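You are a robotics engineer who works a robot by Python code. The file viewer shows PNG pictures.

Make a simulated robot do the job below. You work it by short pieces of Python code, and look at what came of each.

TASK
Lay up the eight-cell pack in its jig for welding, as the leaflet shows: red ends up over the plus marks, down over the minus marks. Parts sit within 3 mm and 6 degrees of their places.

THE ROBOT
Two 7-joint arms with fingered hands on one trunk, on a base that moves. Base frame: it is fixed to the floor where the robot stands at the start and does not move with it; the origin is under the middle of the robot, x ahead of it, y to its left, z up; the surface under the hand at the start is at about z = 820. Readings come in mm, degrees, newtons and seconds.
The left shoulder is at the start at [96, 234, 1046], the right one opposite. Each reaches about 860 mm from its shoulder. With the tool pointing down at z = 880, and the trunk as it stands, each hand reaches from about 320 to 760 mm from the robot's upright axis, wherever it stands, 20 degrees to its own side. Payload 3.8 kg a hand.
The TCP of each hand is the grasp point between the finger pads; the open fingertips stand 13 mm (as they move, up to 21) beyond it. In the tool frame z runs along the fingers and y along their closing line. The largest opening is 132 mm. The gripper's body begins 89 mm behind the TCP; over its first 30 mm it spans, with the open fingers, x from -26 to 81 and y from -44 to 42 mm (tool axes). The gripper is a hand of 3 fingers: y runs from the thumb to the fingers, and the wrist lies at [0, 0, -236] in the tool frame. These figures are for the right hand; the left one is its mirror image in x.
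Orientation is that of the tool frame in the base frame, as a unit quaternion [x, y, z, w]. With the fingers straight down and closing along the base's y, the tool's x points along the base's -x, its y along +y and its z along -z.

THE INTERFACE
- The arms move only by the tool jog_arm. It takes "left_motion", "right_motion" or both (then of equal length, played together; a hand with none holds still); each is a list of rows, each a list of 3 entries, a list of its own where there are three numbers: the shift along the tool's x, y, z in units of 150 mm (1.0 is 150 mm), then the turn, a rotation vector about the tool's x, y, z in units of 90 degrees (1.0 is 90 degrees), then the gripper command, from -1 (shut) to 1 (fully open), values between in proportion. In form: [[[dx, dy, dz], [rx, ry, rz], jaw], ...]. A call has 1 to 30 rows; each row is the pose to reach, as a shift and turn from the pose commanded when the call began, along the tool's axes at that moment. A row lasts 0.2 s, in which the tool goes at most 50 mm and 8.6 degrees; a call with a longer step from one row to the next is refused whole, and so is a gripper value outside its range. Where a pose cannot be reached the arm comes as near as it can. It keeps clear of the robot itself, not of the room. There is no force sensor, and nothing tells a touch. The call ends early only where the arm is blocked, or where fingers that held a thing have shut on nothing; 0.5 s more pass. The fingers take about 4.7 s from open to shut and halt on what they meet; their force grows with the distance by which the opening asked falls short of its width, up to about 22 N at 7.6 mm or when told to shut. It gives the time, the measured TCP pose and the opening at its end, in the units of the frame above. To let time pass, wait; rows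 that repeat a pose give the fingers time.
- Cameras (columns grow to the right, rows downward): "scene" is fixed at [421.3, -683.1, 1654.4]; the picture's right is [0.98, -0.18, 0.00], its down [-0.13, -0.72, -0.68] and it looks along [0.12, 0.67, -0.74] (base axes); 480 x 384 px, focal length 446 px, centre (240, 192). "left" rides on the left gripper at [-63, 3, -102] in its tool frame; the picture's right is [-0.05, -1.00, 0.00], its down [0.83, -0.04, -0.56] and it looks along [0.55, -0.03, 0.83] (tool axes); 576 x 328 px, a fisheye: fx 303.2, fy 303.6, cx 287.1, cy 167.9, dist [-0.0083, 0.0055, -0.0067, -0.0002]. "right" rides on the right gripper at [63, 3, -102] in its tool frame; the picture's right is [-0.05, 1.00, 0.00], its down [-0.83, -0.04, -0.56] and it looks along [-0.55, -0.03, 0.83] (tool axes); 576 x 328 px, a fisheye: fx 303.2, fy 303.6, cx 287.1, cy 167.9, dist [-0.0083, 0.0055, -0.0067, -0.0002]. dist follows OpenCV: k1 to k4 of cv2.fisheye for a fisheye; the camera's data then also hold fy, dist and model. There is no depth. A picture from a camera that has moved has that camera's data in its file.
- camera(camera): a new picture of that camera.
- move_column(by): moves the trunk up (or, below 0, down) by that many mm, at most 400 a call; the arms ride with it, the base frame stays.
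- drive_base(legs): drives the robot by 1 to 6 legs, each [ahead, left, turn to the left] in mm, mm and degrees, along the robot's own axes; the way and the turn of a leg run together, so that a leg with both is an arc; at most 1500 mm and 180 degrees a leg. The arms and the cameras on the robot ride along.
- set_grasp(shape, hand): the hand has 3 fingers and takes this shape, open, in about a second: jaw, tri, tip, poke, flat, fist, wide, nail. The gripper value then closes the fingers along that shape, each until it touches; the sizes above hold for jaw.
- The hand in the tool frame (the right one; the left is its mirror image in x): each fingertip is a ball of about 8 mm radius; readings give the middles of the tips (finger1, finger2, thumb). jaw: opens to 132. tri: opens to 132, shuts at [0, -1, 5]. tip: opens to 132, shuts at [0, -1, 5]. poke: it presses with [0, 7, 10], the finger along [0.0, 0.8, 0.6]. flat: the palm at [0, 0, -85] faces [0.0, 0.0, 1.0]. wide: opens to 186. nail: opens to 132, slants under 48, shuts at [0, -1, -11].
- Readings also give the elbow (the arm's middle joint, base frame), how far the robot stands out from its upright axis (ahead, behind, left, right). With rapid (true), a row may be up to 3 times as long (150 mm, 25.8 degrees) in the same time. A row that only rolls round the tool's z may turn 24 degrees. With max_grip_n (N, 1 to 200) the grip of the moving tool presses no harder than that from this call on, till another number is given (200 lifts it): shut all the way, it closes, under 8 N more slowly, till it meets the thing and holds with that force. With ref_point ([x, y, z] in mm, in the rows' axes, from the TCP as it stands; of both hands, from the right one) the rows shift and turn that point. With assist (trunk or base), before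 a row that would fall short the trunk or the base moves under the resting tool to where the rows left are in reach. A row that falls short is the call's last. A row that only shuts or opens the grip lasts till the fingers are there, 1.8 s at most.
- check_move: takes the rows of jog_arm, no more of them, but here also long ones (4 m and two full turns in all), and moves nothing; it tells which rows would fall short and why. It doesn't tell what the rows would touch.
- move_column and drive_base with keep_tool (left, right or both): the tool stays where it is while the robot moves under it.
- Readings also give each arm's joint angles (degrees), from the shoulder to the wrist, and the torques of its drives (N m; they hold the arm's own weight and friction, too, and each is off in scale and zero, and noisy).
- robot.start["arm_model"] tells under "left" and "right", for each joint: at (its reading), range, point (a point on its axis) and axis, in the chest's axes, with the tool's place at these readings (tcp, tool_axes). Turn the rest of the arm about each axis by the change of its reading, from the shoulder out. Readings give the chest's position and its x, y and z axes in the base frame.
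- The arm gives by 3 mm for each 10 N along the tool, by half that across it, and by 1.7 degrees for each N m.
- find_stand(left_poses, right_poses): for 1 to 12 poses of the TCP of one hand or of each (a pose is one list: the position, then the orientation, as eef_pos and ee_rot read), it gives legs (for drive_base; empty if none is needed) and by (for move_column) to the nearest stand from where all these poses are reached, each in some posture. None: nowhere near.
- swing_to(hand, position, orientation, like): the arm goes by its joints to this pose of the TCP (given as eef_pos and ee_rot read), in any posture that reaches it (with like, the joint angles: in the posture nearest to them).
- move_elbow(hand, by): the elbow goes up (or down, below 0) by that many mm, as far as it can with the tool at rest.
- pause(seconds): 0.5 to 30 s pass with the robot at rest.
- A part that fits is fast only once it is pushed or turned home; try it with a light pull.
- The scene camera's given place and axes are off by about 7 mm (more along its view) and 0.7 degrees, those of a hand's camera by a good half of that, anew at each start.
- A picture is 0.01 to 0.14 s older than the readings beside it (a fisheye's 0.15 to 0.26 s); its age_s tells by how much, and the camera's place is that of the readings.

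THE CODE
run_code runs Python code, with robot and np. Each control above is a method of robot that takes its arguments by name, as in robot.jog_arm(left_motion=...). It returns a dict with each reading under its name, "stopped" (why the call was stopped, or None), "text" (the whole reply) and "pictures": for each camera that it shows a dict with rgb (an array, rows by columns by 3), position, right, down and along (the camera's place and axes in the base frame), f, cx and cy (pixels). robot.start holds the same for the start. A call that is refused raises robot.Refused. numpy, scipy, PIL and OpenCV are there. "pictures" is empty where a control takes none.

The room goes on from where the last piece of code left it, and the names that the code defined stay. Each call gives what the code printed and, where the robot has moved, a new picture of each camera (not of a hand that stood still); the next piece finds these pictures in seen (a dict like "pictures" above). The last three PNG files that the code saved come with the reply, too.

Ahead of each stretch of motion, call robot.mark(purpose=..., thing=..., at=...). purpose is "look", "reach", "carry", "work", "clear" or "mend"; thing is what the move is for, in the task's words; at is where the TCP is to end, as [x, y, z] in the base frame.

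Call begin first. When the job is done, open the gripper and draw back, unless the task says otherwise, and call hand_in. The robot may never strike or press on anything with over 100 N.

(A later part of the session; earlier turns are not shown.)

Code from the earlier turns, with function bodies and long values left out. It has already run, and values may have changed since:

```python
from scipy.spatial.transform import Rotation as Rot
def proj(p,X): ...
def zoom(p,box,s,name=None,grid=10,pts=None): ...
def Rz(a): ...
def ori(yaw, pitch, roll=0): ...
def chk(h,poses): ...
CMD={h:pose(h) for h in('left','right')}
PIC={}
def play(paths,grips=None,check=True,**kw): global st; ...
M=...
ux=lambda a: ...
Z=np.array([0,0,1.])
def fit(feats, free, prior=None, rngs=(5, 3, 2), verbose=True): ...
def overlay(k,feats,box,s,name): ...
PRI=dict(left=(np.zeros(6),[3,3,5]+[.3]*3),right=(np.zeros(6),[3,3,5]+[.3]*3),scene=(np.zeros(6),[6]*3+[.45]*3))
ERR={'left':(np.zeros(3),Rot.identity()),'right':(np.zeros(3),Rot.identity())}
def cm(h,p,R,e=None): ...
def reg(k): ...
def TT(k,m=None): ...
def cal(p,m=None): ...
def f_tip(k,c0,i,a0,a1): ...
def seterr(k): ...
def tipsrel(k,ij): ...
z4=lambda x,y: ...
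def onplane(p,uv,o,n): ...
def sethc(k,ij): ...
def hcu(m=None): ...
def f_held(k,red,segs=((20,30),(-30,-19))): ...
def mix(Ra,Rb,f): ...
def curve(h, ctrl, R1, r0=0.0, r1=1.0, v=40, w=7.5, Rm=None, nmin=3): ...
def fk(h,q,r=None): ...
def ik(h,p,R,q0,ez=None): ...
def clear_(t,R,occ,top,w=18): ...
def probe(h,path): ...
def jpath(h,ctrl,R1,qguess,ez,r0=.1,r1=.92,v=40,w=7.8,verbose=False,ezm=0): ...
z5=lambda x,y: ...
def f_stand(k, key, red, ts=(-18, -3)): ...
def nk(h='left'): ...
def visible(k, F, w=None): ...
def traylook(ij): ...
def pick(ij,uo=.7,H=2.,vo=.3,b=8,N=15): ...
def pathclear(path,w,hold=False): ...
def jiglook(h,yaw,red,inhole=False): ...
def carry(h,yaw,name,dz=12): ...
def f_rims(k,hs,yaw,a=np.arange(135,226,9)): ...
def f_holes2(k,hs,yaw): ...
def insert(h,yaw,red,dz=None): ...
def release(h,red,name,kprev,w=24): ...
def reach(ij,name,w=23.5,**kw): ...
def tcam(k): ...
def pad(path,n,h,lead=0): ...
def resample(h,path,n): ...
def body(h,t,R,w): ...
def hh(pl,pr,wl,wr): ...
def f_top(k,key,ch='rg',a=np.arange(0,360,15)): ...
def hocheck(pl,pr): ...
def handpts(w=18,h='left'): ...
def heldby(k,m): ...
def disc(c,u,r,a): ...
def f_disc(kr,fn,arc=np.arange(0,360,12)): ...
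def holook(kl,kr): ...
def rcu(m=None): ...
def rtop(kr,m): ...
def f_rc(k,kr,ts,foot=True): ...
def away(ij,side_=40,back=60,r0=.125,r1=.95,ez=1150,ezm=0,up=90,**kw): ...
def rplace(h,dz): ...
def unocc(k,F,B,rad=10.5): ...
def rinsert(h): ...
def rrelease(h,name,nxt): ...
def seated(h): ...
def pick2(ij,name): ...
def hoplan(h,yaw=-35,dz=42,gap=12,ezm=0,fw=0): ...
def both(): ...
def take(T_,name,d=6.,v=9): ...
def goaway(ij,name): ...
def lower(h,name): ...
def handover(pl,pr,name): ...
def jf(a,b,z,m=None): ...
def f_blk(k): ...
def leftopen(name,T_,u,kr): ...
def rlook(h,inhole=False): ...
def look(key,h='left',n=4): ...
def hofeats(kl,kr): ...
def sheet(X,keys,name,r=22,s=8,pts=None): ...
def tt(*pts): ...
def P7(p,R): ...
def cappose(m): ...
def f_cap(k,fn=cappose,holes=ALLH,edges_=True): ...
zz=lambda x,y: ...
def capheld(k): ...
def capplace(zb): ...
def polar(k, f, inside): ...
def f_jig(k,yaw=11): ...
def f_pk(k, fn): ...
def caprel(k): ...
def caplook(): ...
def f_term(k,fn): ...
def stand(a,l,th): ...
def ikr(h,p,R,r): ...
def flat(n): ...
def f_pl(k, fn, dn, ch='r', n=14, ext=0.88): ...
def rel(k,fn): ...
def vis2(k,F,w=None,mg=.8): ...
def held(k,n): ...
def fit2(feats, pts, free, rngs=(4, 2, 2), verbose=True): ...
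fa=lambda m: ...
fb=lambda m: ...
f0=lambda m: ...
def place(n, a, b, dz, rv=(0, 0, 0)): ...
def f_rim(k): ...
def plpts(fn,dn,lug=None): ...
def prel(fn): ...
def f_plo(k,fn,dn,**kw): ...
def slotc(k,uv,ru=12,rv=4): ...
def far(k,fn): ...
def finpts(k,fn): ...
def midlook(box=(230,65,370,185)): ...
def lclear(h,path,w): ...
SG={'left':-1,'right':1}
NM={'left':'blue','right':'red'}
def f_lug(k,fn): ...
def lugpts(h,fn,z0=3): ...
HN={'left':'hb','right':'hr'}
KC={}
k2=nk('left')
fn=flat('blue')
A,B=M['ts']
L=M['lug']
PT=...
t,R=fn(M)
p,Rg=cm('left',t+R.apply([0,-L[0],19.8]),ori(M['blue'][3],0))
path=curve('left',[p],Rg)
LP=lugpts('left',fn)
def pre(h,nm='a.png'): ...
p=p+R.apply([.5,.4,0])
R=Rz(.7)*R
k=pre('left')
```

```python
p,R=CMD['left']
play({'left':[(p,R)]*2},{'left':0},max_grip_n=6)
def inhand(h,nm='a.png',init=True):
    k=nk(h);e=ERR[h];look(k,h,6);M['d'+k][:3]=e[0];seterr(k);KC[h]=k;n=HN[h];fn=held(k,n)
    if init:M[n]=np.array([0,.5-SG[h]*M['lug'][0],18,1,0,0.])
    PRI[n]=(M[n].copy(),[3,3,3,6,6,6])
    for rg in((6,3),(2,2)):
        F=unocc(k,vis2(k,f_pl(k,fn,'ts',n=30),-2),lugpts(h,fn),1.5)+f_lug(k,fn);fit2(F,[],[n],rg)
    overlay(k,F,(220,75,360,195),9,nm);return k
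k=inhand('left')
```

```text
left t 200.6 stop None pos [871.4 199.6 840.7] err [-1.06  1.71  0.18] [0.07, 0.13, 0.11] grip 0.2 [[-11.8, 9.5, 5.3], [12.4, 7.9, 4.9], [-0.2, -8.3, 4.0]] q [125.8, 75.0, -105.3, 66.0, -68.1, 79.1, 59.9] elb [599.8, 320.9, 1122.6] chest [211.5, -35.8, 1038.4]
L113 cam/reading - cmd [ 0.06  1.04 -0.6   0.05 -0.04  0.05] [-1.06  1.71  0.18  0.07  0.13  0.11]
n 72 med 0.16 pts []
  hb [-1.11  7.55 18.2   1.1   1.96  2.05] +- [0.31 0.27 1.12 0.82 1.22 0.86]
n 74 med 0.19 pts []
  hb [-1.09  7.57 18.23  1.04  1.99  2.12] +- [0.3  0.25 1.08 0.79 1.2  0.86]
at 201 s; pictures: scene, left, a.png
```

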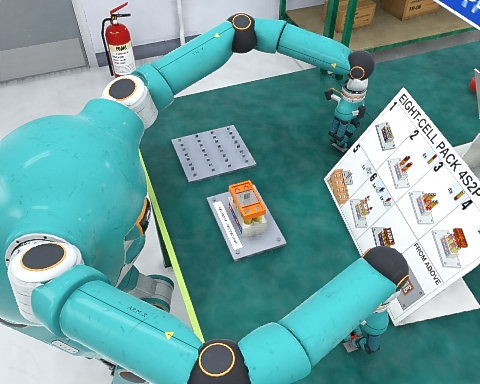

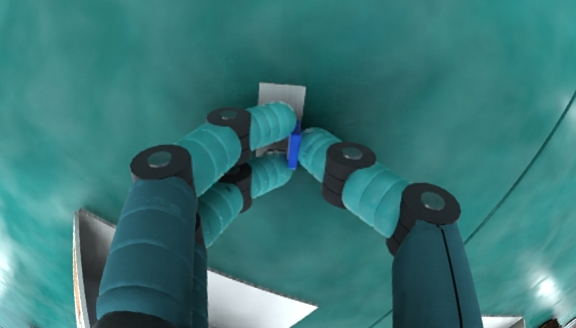

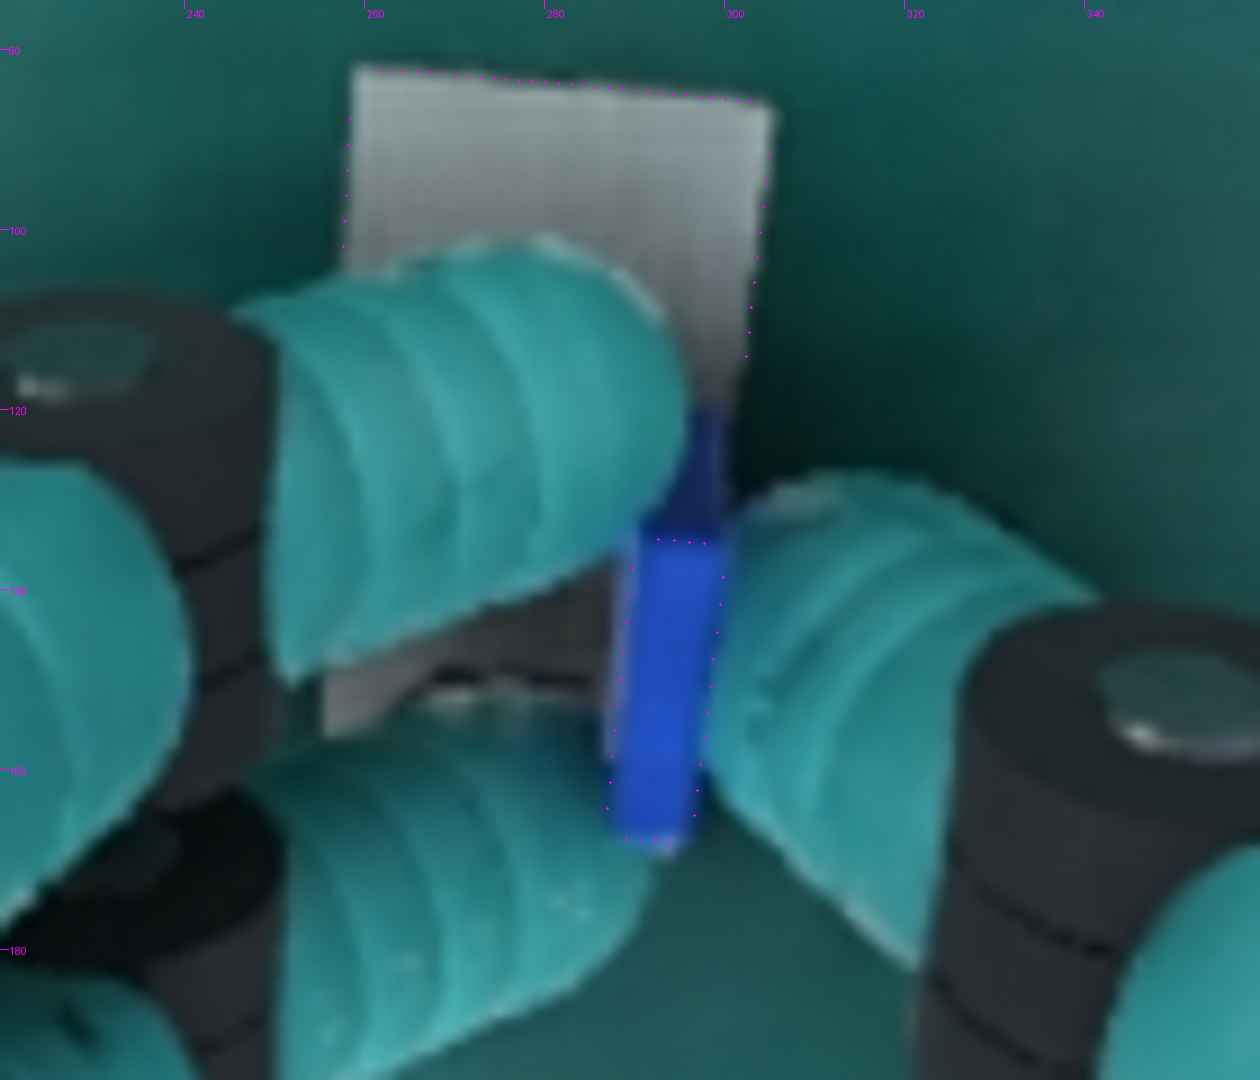

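```python
AP=(M['rib'][1]+M['pk'][0])/2;print(AP)
robot.mark(purpose='carry',thing='blue end tab',at=list(map(float,place('hb',AP,0,-3.5)[0])))
p,R=CMD['left'];play({'left':[(p+[0,0,d],R) for d in(2,6)]})
k=inhand('left',init=False)
```

```text
33.755882639540644
left t 201.5 stop None pos [872.2 198.9 845.4] err [-0.26  1.01 -1.12] [0.07, 0.13, 0.11] grip 0.0 [[-11.8, 9.5, 5.3], [11.6, 8.6, 6.1], [0.3, -6.8, 5.1]] q [126.3, 75.1, -105.2, 65.9, -68.2, 79.8, 59.9] elb [597.4, 319.9, 1121.9] chest [211.5, -35.8, 1038.4]
L114 cam/reading - cmd [-0.08  1.55 -1.37 -0.   -0.01  0.06] [-0.26  1.01 -1.12  0.07  0.13  0.11]
n 74 med 0.11 pts []
  hb [-1.55  7.56 18.48  2.59  1.46  4.9 ] +- [0.26 0.25 0.94 0.79 1.15 0.87]
n 74 med 0.1 pts []
  hb [-1.56  7.55 18.48  2.6   1.42  4.87] +- [0.26 0.25 0.95 0.78 1.15 0.86]
at 202 s; pictures: scene, left, a.png
```

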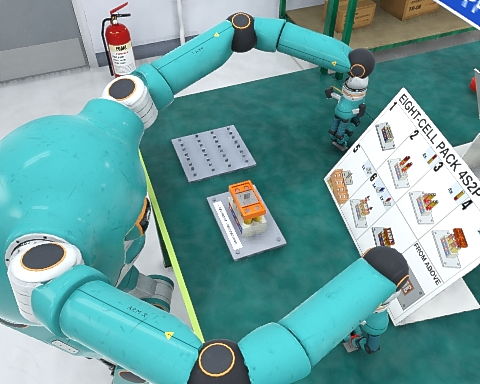

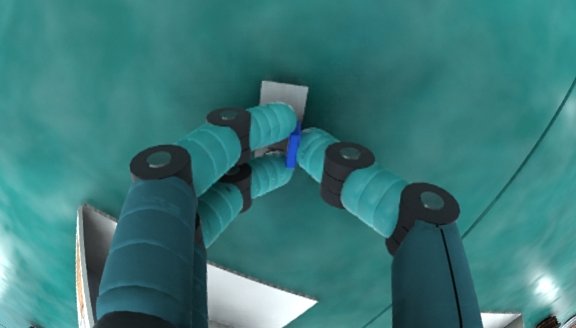

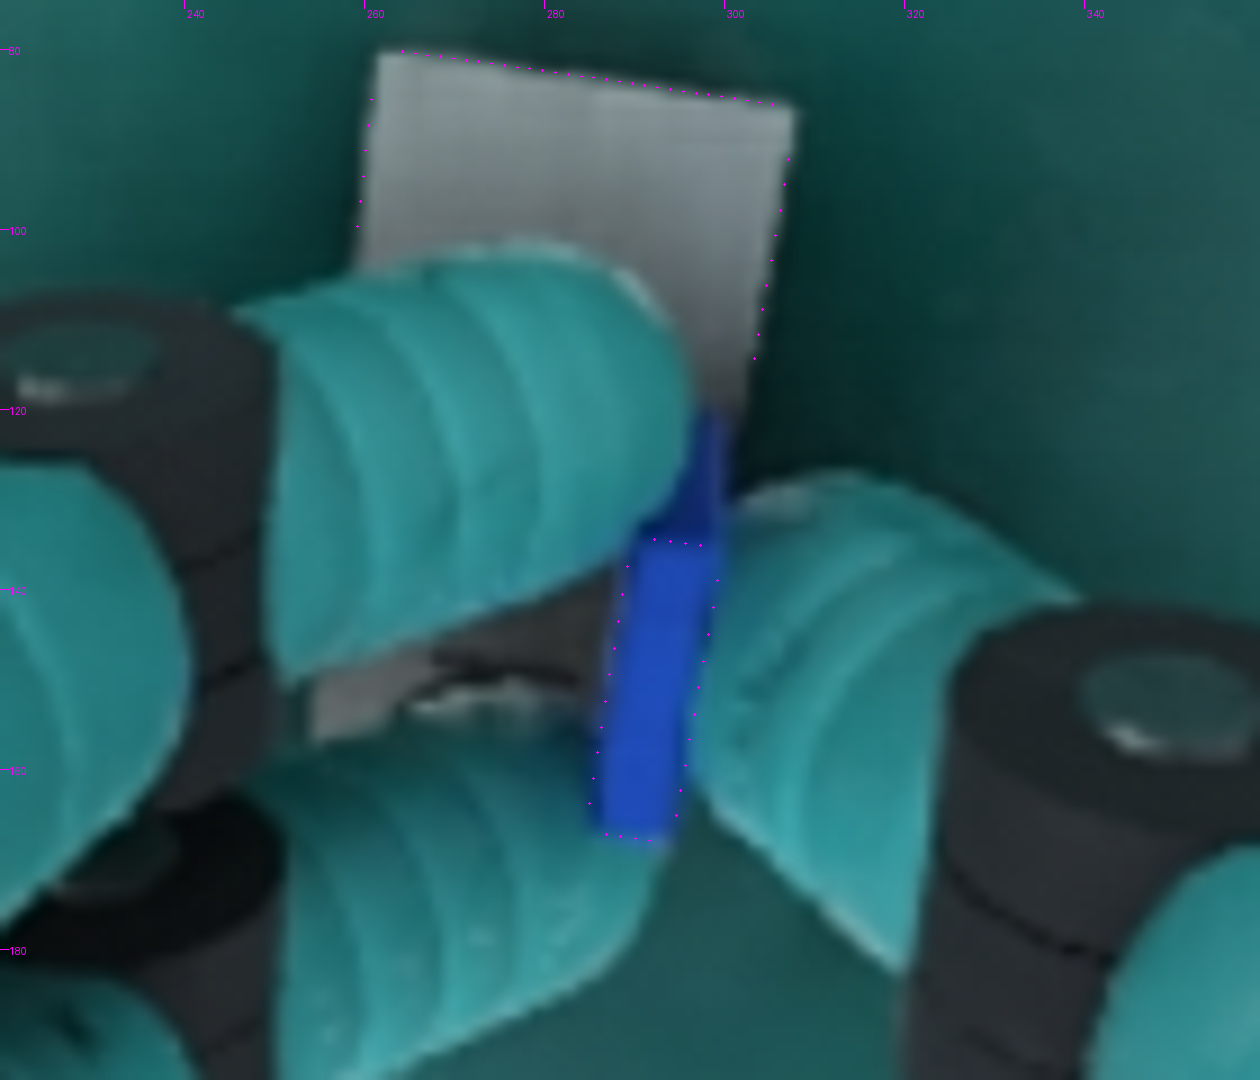

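```python
ERR['left']=(np.array([.3,1.8,0]),Rot.from_rotvec(np.radians([.12,0,-.1])))
p,R=cm('left',*place('hb',AP,0,10));p0=CMD['left'][0]
path=curve('left',[p0+[0,0,80],[720,250,970],[580,60,1000],p+[0,-8,75],p+[0,0,40],p+[0,0,2.5]],R,.05,.88,v=36)+[(p,R)]
print(np.array([q[0] for q in path]).round(),lclear('left',path,0))
play({'left':path})
def f_plb(k,fn,dn,**kw):return [(f[0],f[1],'b',f[3]) for f in f_pl(k,fn,dn,**kw)]
def tablook(h,rg0=(4,2,2),box=(200,60,380,195)):
    k=nk(h);e=ERR[h];look(k,h,6);n=HN[h];fn=held(k,n);M['d'+k][:3]=e[0];PRI['d'+k]=(M['d'+k].copy(),[2,2,1.5,.15,.15,.4])
    PRI[n]=(M[n].copy(),[1,1,.5,2,1,3])
    for rg in((4,2),(2,)):
        F=unocc(k,vis2(k,f_plb(k,fn,'ts',n=30),-2),lugpts(h,fn),1.5)+f_lug(k,fn);fit2(F,[],[n],rg,verbose=len(rg)==1)
    t,R=cappose(M);B=np.r_[plpts(fn,'ts'),lugpts(h,fn),t+R.apply([[0,y,z] for y in np.linspace(-7,7,9) for z in np.linspace(-4,14,10)])]
    Fc=unocc(k,vis2(k,f_cap(k,cappose,holes=[])+f_rim(k),-2,2),B,2.2)
    fit(Fc,['d'+k],PRI,rg0);seterr(k);prel(fn)
    zoom(PIC[k],box,8.5,'a.png',20,np.concatenate([proj(cal(PIC[k]),f[1](cal(PIC[k]),M)) for f in F+Fc]));return k
k=tablook('left',(6,3,2,2))
```

```text
[[871. 198. 860.]
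 [852. 201. 890.]
 [825. 199. 912.]
 [796. 192. 929.]
 [766. 180. 943.]
 [737. 164. 954.]
 [709. 144. 963.]
 [684. 122. 971.]
 [660.  98. 977.]
 [638.  72. 982.]
 [619.  46. 985.]
 [603.  21. 986.]
 [590.  -4. 986.]
 [579. -27. 983.]
 [571. -46. 978.]
 [566. -62. 967.]
 [564. -68. 947.]
 [564. -68. 935.]
 [564. -68. 932.]] 75
left t 205.7 stop None pos [563.4 -67.4 930.9] err [-0.26  1.04 -1.18] [0.01, 0.11, 0.24] grip 0.0 [[-11.8, 9.5, 5.3], [11.6, 8.6, 6.1], [0.3, -8.5, 3.2]] q [144.2, 58.0, -89.5, 118.4, -64.2, 83.4, 29.4] elb [602.9, 216.7, 1198.8] chest [211.4, -35.9, 1038.9]
L115 cam/reading - cmd [ 0.67  1.02 -1.22 -0.1   0.08  0.24] [-0.26  1.04 -1.18  0.01  0.11  0.24]
n 74 med 0.18 pts []
  hb [-1.84  7.55 18.47  2.69  1.25  4.76] +- [0.17 0.22 0.43 0.72 0.67 0.8 ]
n 167 med 0.2
  dL115 [ 0.53  1.48 -1.61 -0.09  0.04  0.09] +- [0.18 0.15 0.37 0.14 0.14 0.13]
a,b,dz [34.15  0.4   8.38] rot(b,-a,z) [-0.28 -0.09  0.29]
at 206 s; pictures: scene, left, a.png
```

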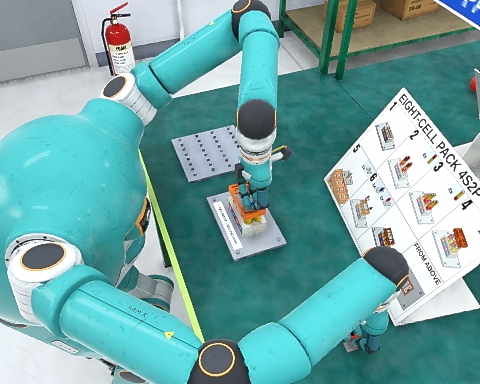

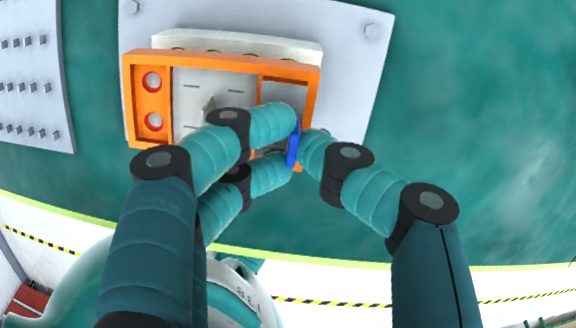

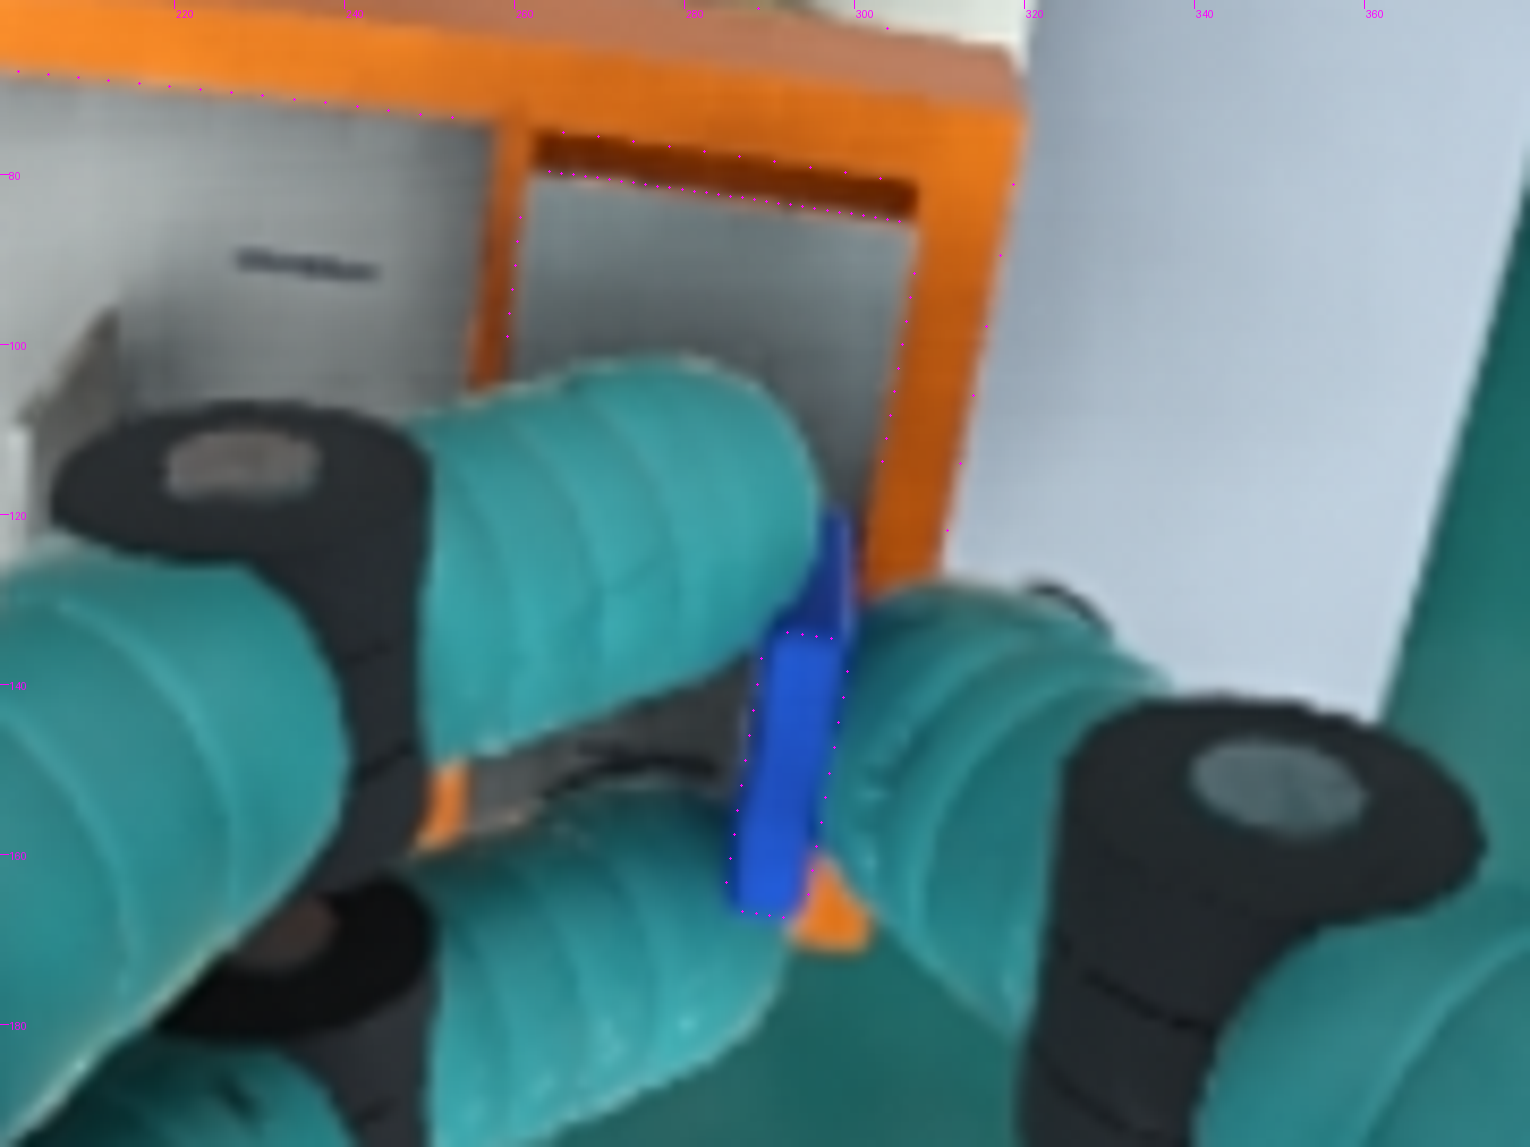

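```python
p,R=cm('left',*place('hb',AP,0,2.0))
play({'left':[(p+[0,0,d],R) for d in(4,1.6,.3,0)]})
k=tablook('left')
```

```text
left t 206.7 stop None pos [562.2 -67.  924.8] err [-1.    1.21 -0.86] [0.14, -0.2, -0.04] grip 0.0 [[-11.8, 9.5, 5.3], [11.6, 8.6, 6.1], [0.3, -8.5, 3.2]] q [143.7, 57.7, -89.8, 118.8, -64.8, 83.3, 29.4] elb [604.0, 212.2, 1200.3] chest [211.4, -35.7, 1038.9]
L116 cam/reading - cmd [-0.93  2.72 -0.49  0.07  0.06 -0.03] [-1.    1.21 -0.86  0.14 -0.2  -0.04]
n 74 med 0.1 pts []
  hb [-1.76  7.58 18.51  2.6   1.37  4.79] +- [0.17 0.23 0.43 0.73 0.68 0.8 ]
n 157 med 0.2
  dL116 [ 0.39  2.21 -0.8   0.05 -0.06 -0.14] +- [0.21 0.13 0.34 0.14 0.14 0.16]
a,b,dz [32.96 -0.01  2.78] rot(b,-a,z) [ 0.2   0.01 -0.25]
at 207 s; pictures: scene, left, a.png
```

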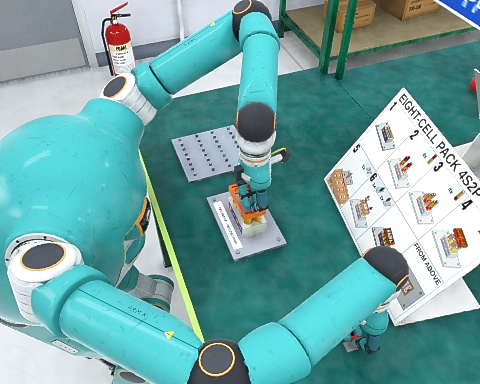

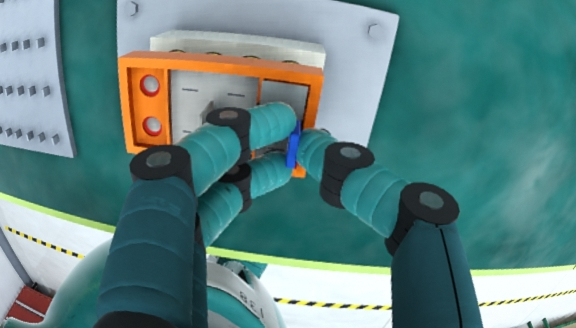

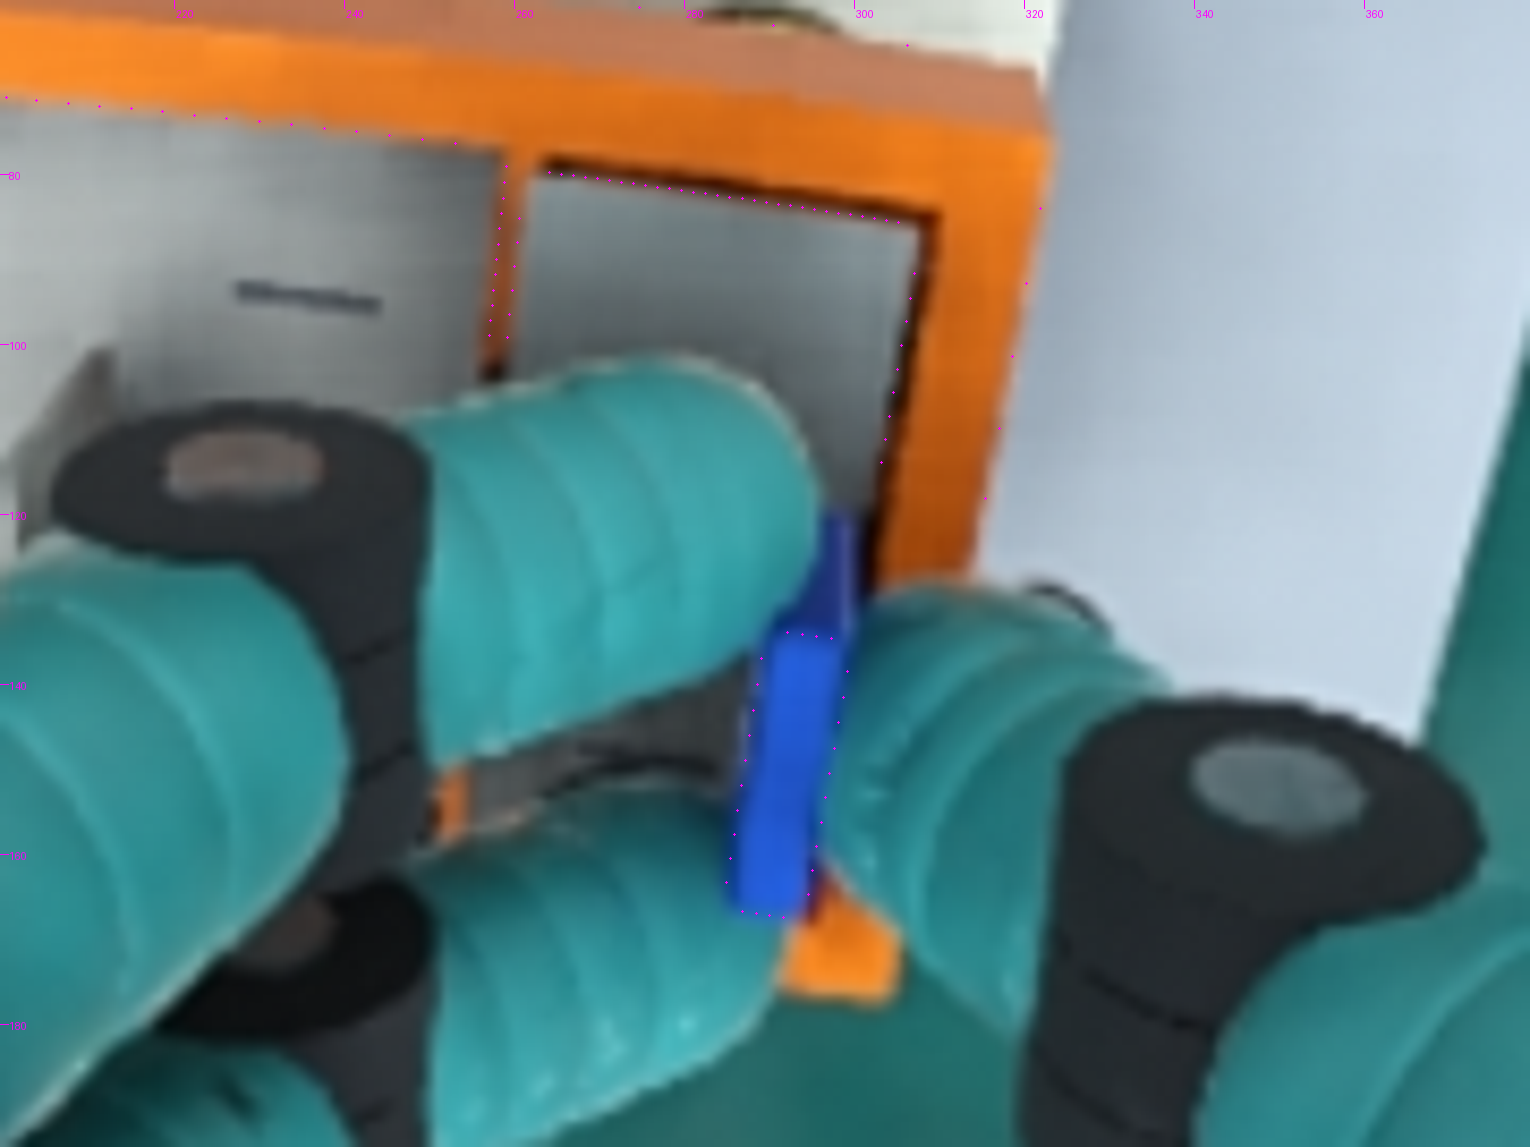

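```python
p,R=cm('left',*place('hb',AP+.05,0,1.1))
play({'left':[(p+[0,0,.7],R),(p,R)]})
k=tablook('left')
```

```text
left t 207.7 stop None pos [563.1 -68.7 923.4] err [-0.29  0.27 -0.61] [-0.16, -0.01, 0.17] grip 0.0 [[-11.8, 9.5, 5.3], [11.7, 8.3, 4.6], [0.3, -8.5, 3.2]] q [143.5, 57.8, -89.8, 119.0, -65.0, 82.8, 29.9] elb [602.5, 216.8, 1198.5] chest [211.4, -35.8, 1038.9]
L117 cam/reading - cmd [-1.19  1.92 -0.64 -0.14  0.09  0.16] [-0.29  0.27 -0.61 -0.16 -0.01  0.17]
n 74 med 0.19 pts []
  hb [-1.39  7.99 18.56  0.7   1.77  4.67] +- [0.17 0.23 0.43 0.78 0.75 0.81]
n 143 med 0.19
  dL117 [ 0.3   2.72 -0.72 -0.13  0.04 -0.12] +- [0.21 0.15 0.36 0.14 0.14 0.16]
a,b,dz [32.96 -0.44  1.12] rot(b,-a,z) [1.72 0.6  0.16]
at 208 s; pictures: scene, a.png
```

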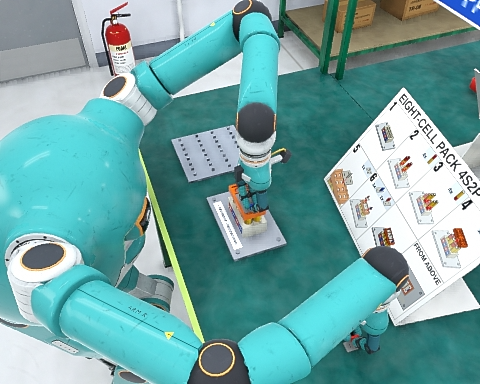

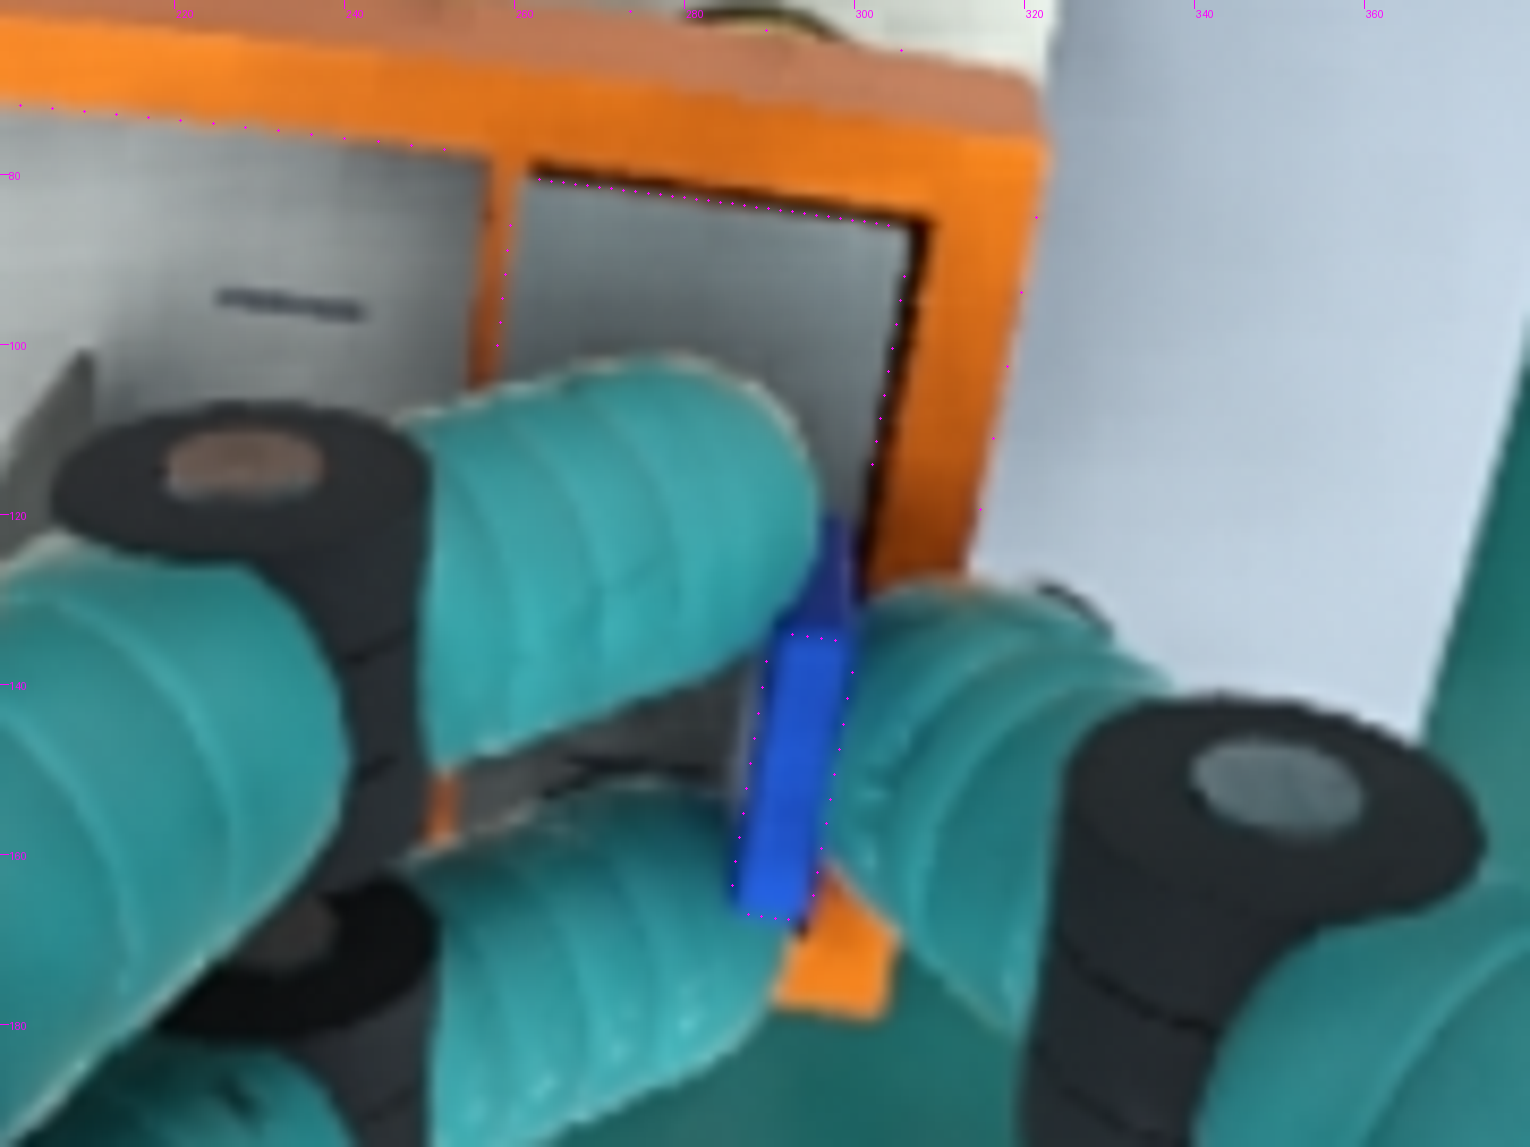

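```python
p0,R=CMD['left'];p=p0+.75*ux(11-90)+.3*ux(11)
play({'left':[((p0+p)/2+[0,0,.8],R),(p+[0,0,.8],R),(p+[0,0,.3],R)]})
k=tablook('left')
```

```text
left t 208.6 stop None pos [563.3 -68.5 922.8] err [-0.53  1.15 -1.51] [0.07, 0.03, 0.06] grip 0.0 [[-11.4, 7.8, 4.5], [11.7, 8.3, 4.6], [0.3, -8.5, 3.2]] q [143.5, 57.4, -89.8, 118.6, -65.0, 83.0, 29.7] elb [605.1, 212.9, 1198.8] chest [211.4, -35.7, 1038.9]
L118 cam/reading - cmd [ 0.33  0.94 -1.14  0.07  0.05  0.09] [-0.53  1.15 -1.51  0.07  0.03  0.06]
n 74 med 0.19 pts []
  hb [-1.74  7.79 18.5   1.01  1.44  5.95] +- [0.17 0.23 0.43 0.74 0.67 0.79]
n 161 med 0.2
  dL118 [-0.02  2.38 -0.9   0.01  0.02  0.01] +- [0.21 0.13 0.34 0.14 0.14 0.16]
a,b,dz [34.11 -0.16  1.31] rot(b,-a,z) [ 1.56  0.25 -0.99]
at 209 s; pictures: scene, a.png
```

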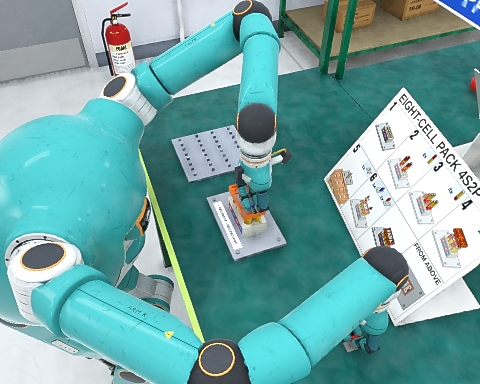

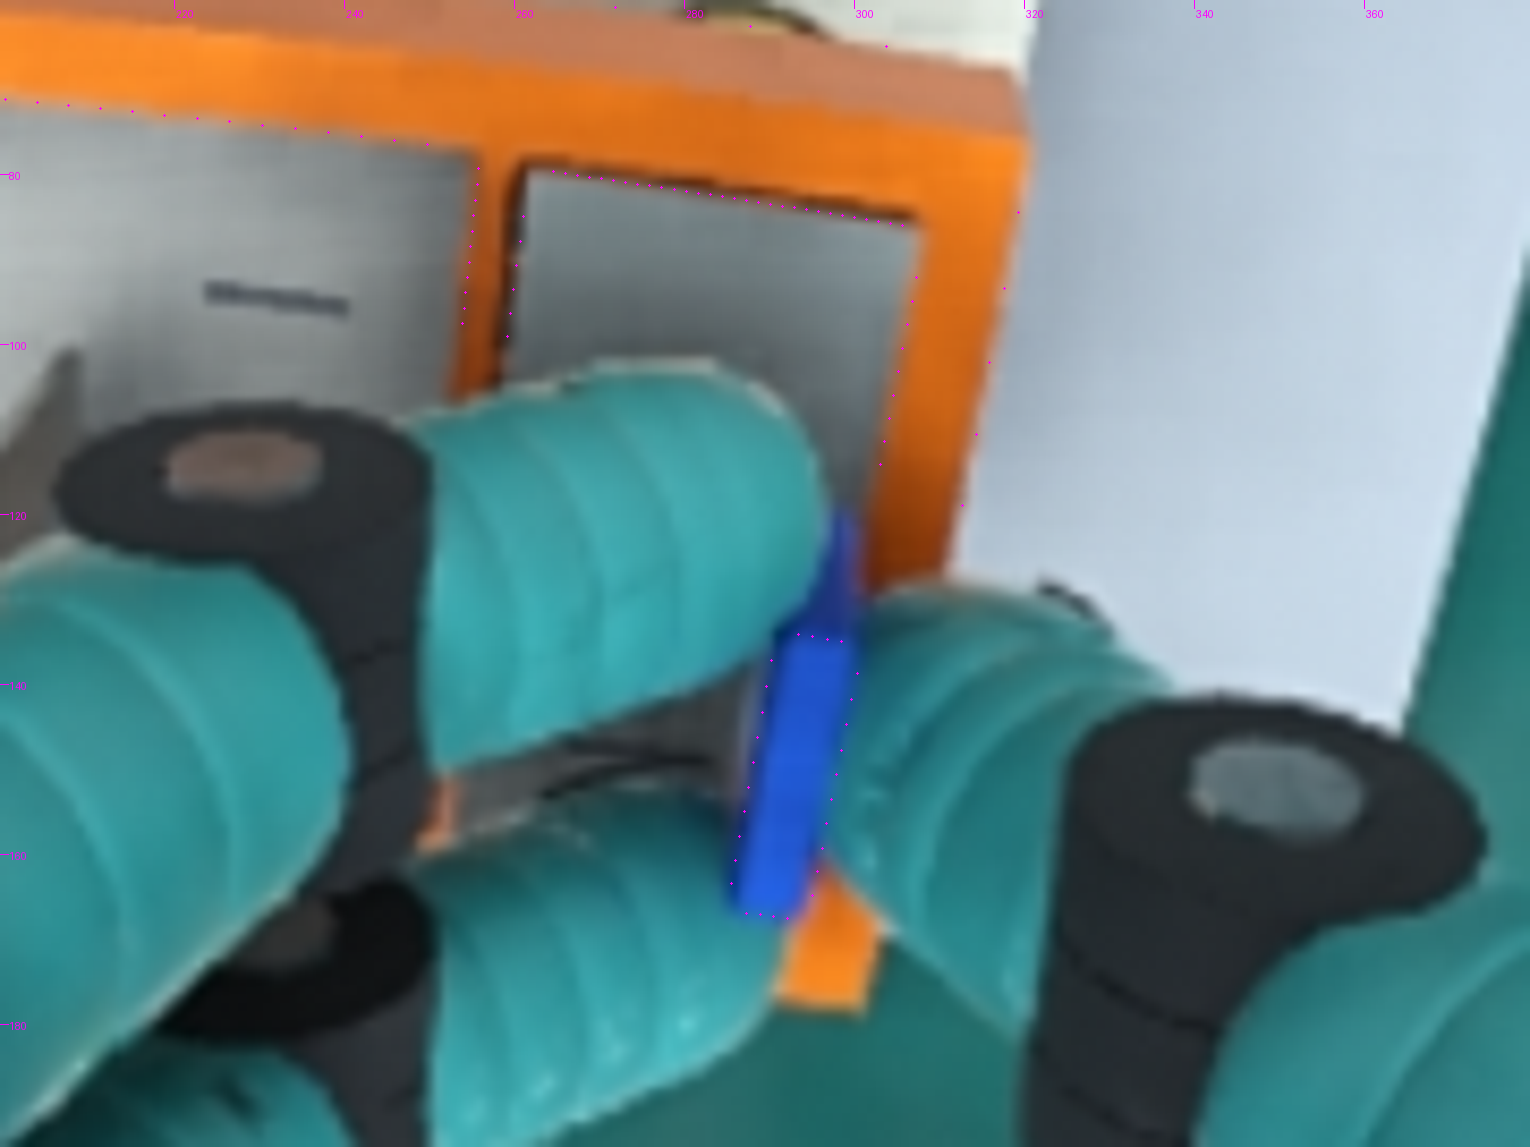

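```python
def nudge(h,k,da=0,db=0,dz=0,yaw=0):
    p0,R0=CMD[h];c=p0+R0.apply(M[HN[h]][:3]);return c+Rz(yaw).apply(p0-c)+da*ux(11-90)+db*ux(11)+dz*Z,Rz(yaw)*R0
p,R=nudge('left',k,-.28,.1,0,.9)
play({'left':[(p+[0,0,.2],R),(p,R)]})
k=tablook('left')
```

```text
left t 209.1 stop None pos [562.8 -67.9 923.6] err [-1.21  1.45 -0.71] [0.17, 0.14, -0.25] grip 0.0 [[-11.4, 7.8, 4.5], [11.7, 8.3, 4.6], [0.3, -8.5, 3.2]] q [143.5, 57.6, -89.8, 118.7, -65.0, 82.9, 30.3] elb [602.0, 212.7, 1201.4] chest [211.4, -35.8, 1038.9]
L119 cam/reading - cmd [-0.94  2.46 -1.01  0.03  0.08 -0.22] [-1.21  1.45 -0.71  0.17  0.14 -0.25]
n 74 med 0.11 pts []
  hb [-1.57  7.91 18.51  0.74  1.49  5.71] +- [0.17 0.22 0.42 0.72 0.67 0.78]
n 171 med 0.2
  dL119 [ 0.12  1.86 -1.73  0.02  0.07 -0.37] +- [0.21 0.11 0.32 0.14 0.14 0.16]
a,b,dz [34.27 -0.16  0.48] rot(b,-a,z) [ 1.85  0.36 -0.23]
at 209 s; pictures: scene, a.png
```

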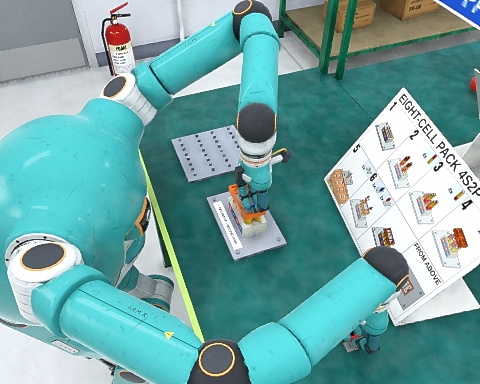

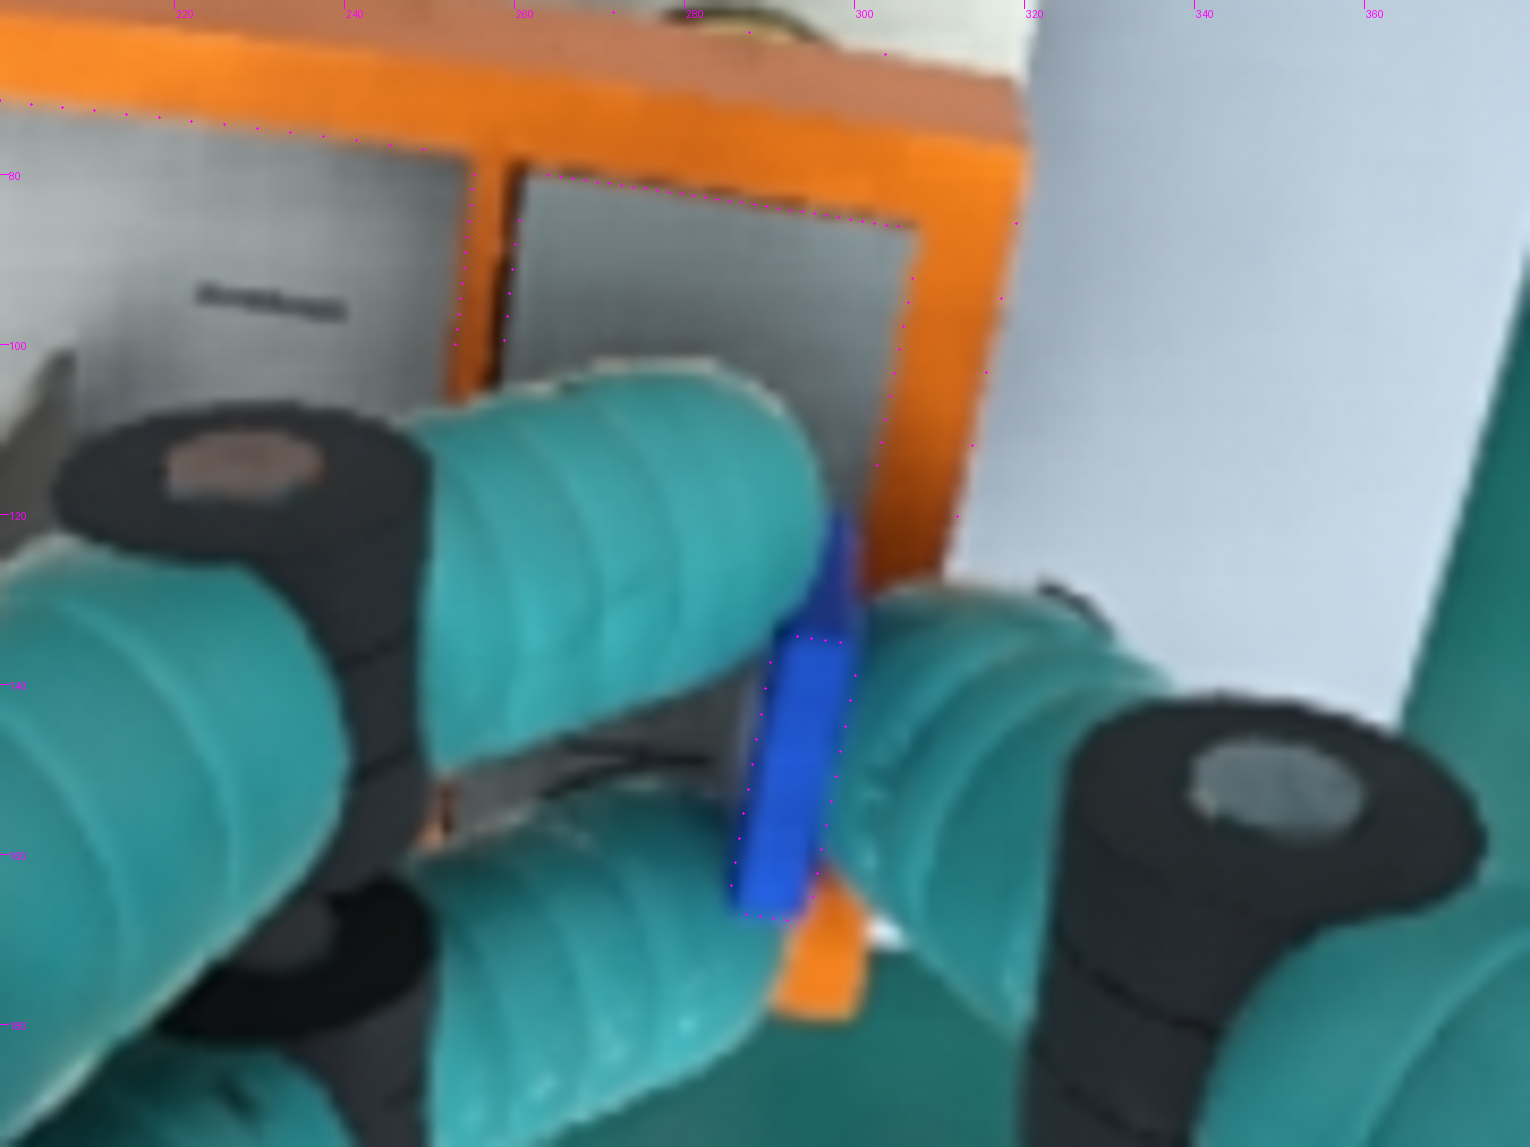

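```python
play({'left':[nudge('left',k,-.3,0,-.5),nudge('left',k,-.35,0,-1.4),nudge('left',k,-.35,0,-2.2)]})
k=tablook('left')
```

```text
left t 210.0 stop None pos [563.1 -67.6 922.1] err [-0.85  1.41 -0.01] [0.16, 0.14, -0.14] grip 0.0 [[-11.4, 7.8, 4.5], [11.7, 8.3, 4.6], [0.3, -8.5, 3.2]] q [143.3, 57.6, -89.9, 118.8, -65.3, 82.7, 30.5] elb [603.6, 209.3, 1198.9] chest [211.4, -35.8, 1038.9]
L120 cam/reading - cmd [-0.76  1.76 -0.64  0.01  0.04 -0.09] [-0.85  1.41 -0.01  0.16  0.14 -0.14]
n 74 med 0.2 pts []
  hb [-1.51  8.04 18.6   0.35  1.7   6.3 ] +- [0.18 0.23 0.42 0.75 0.67 0.82]
n 203 med 0.2
  dL120 [ 0.3   2.36 -0.93  0.04  0.05 -0.09] +- [0.16 0.09 0.28 0.14 0.14 0.13]
a,b,dz [33.31  0.01 -1.  ] rot(b,-a,z) [ 2.25  0.58 -0.53]
at 210 s; pictures: scene, a.png
```

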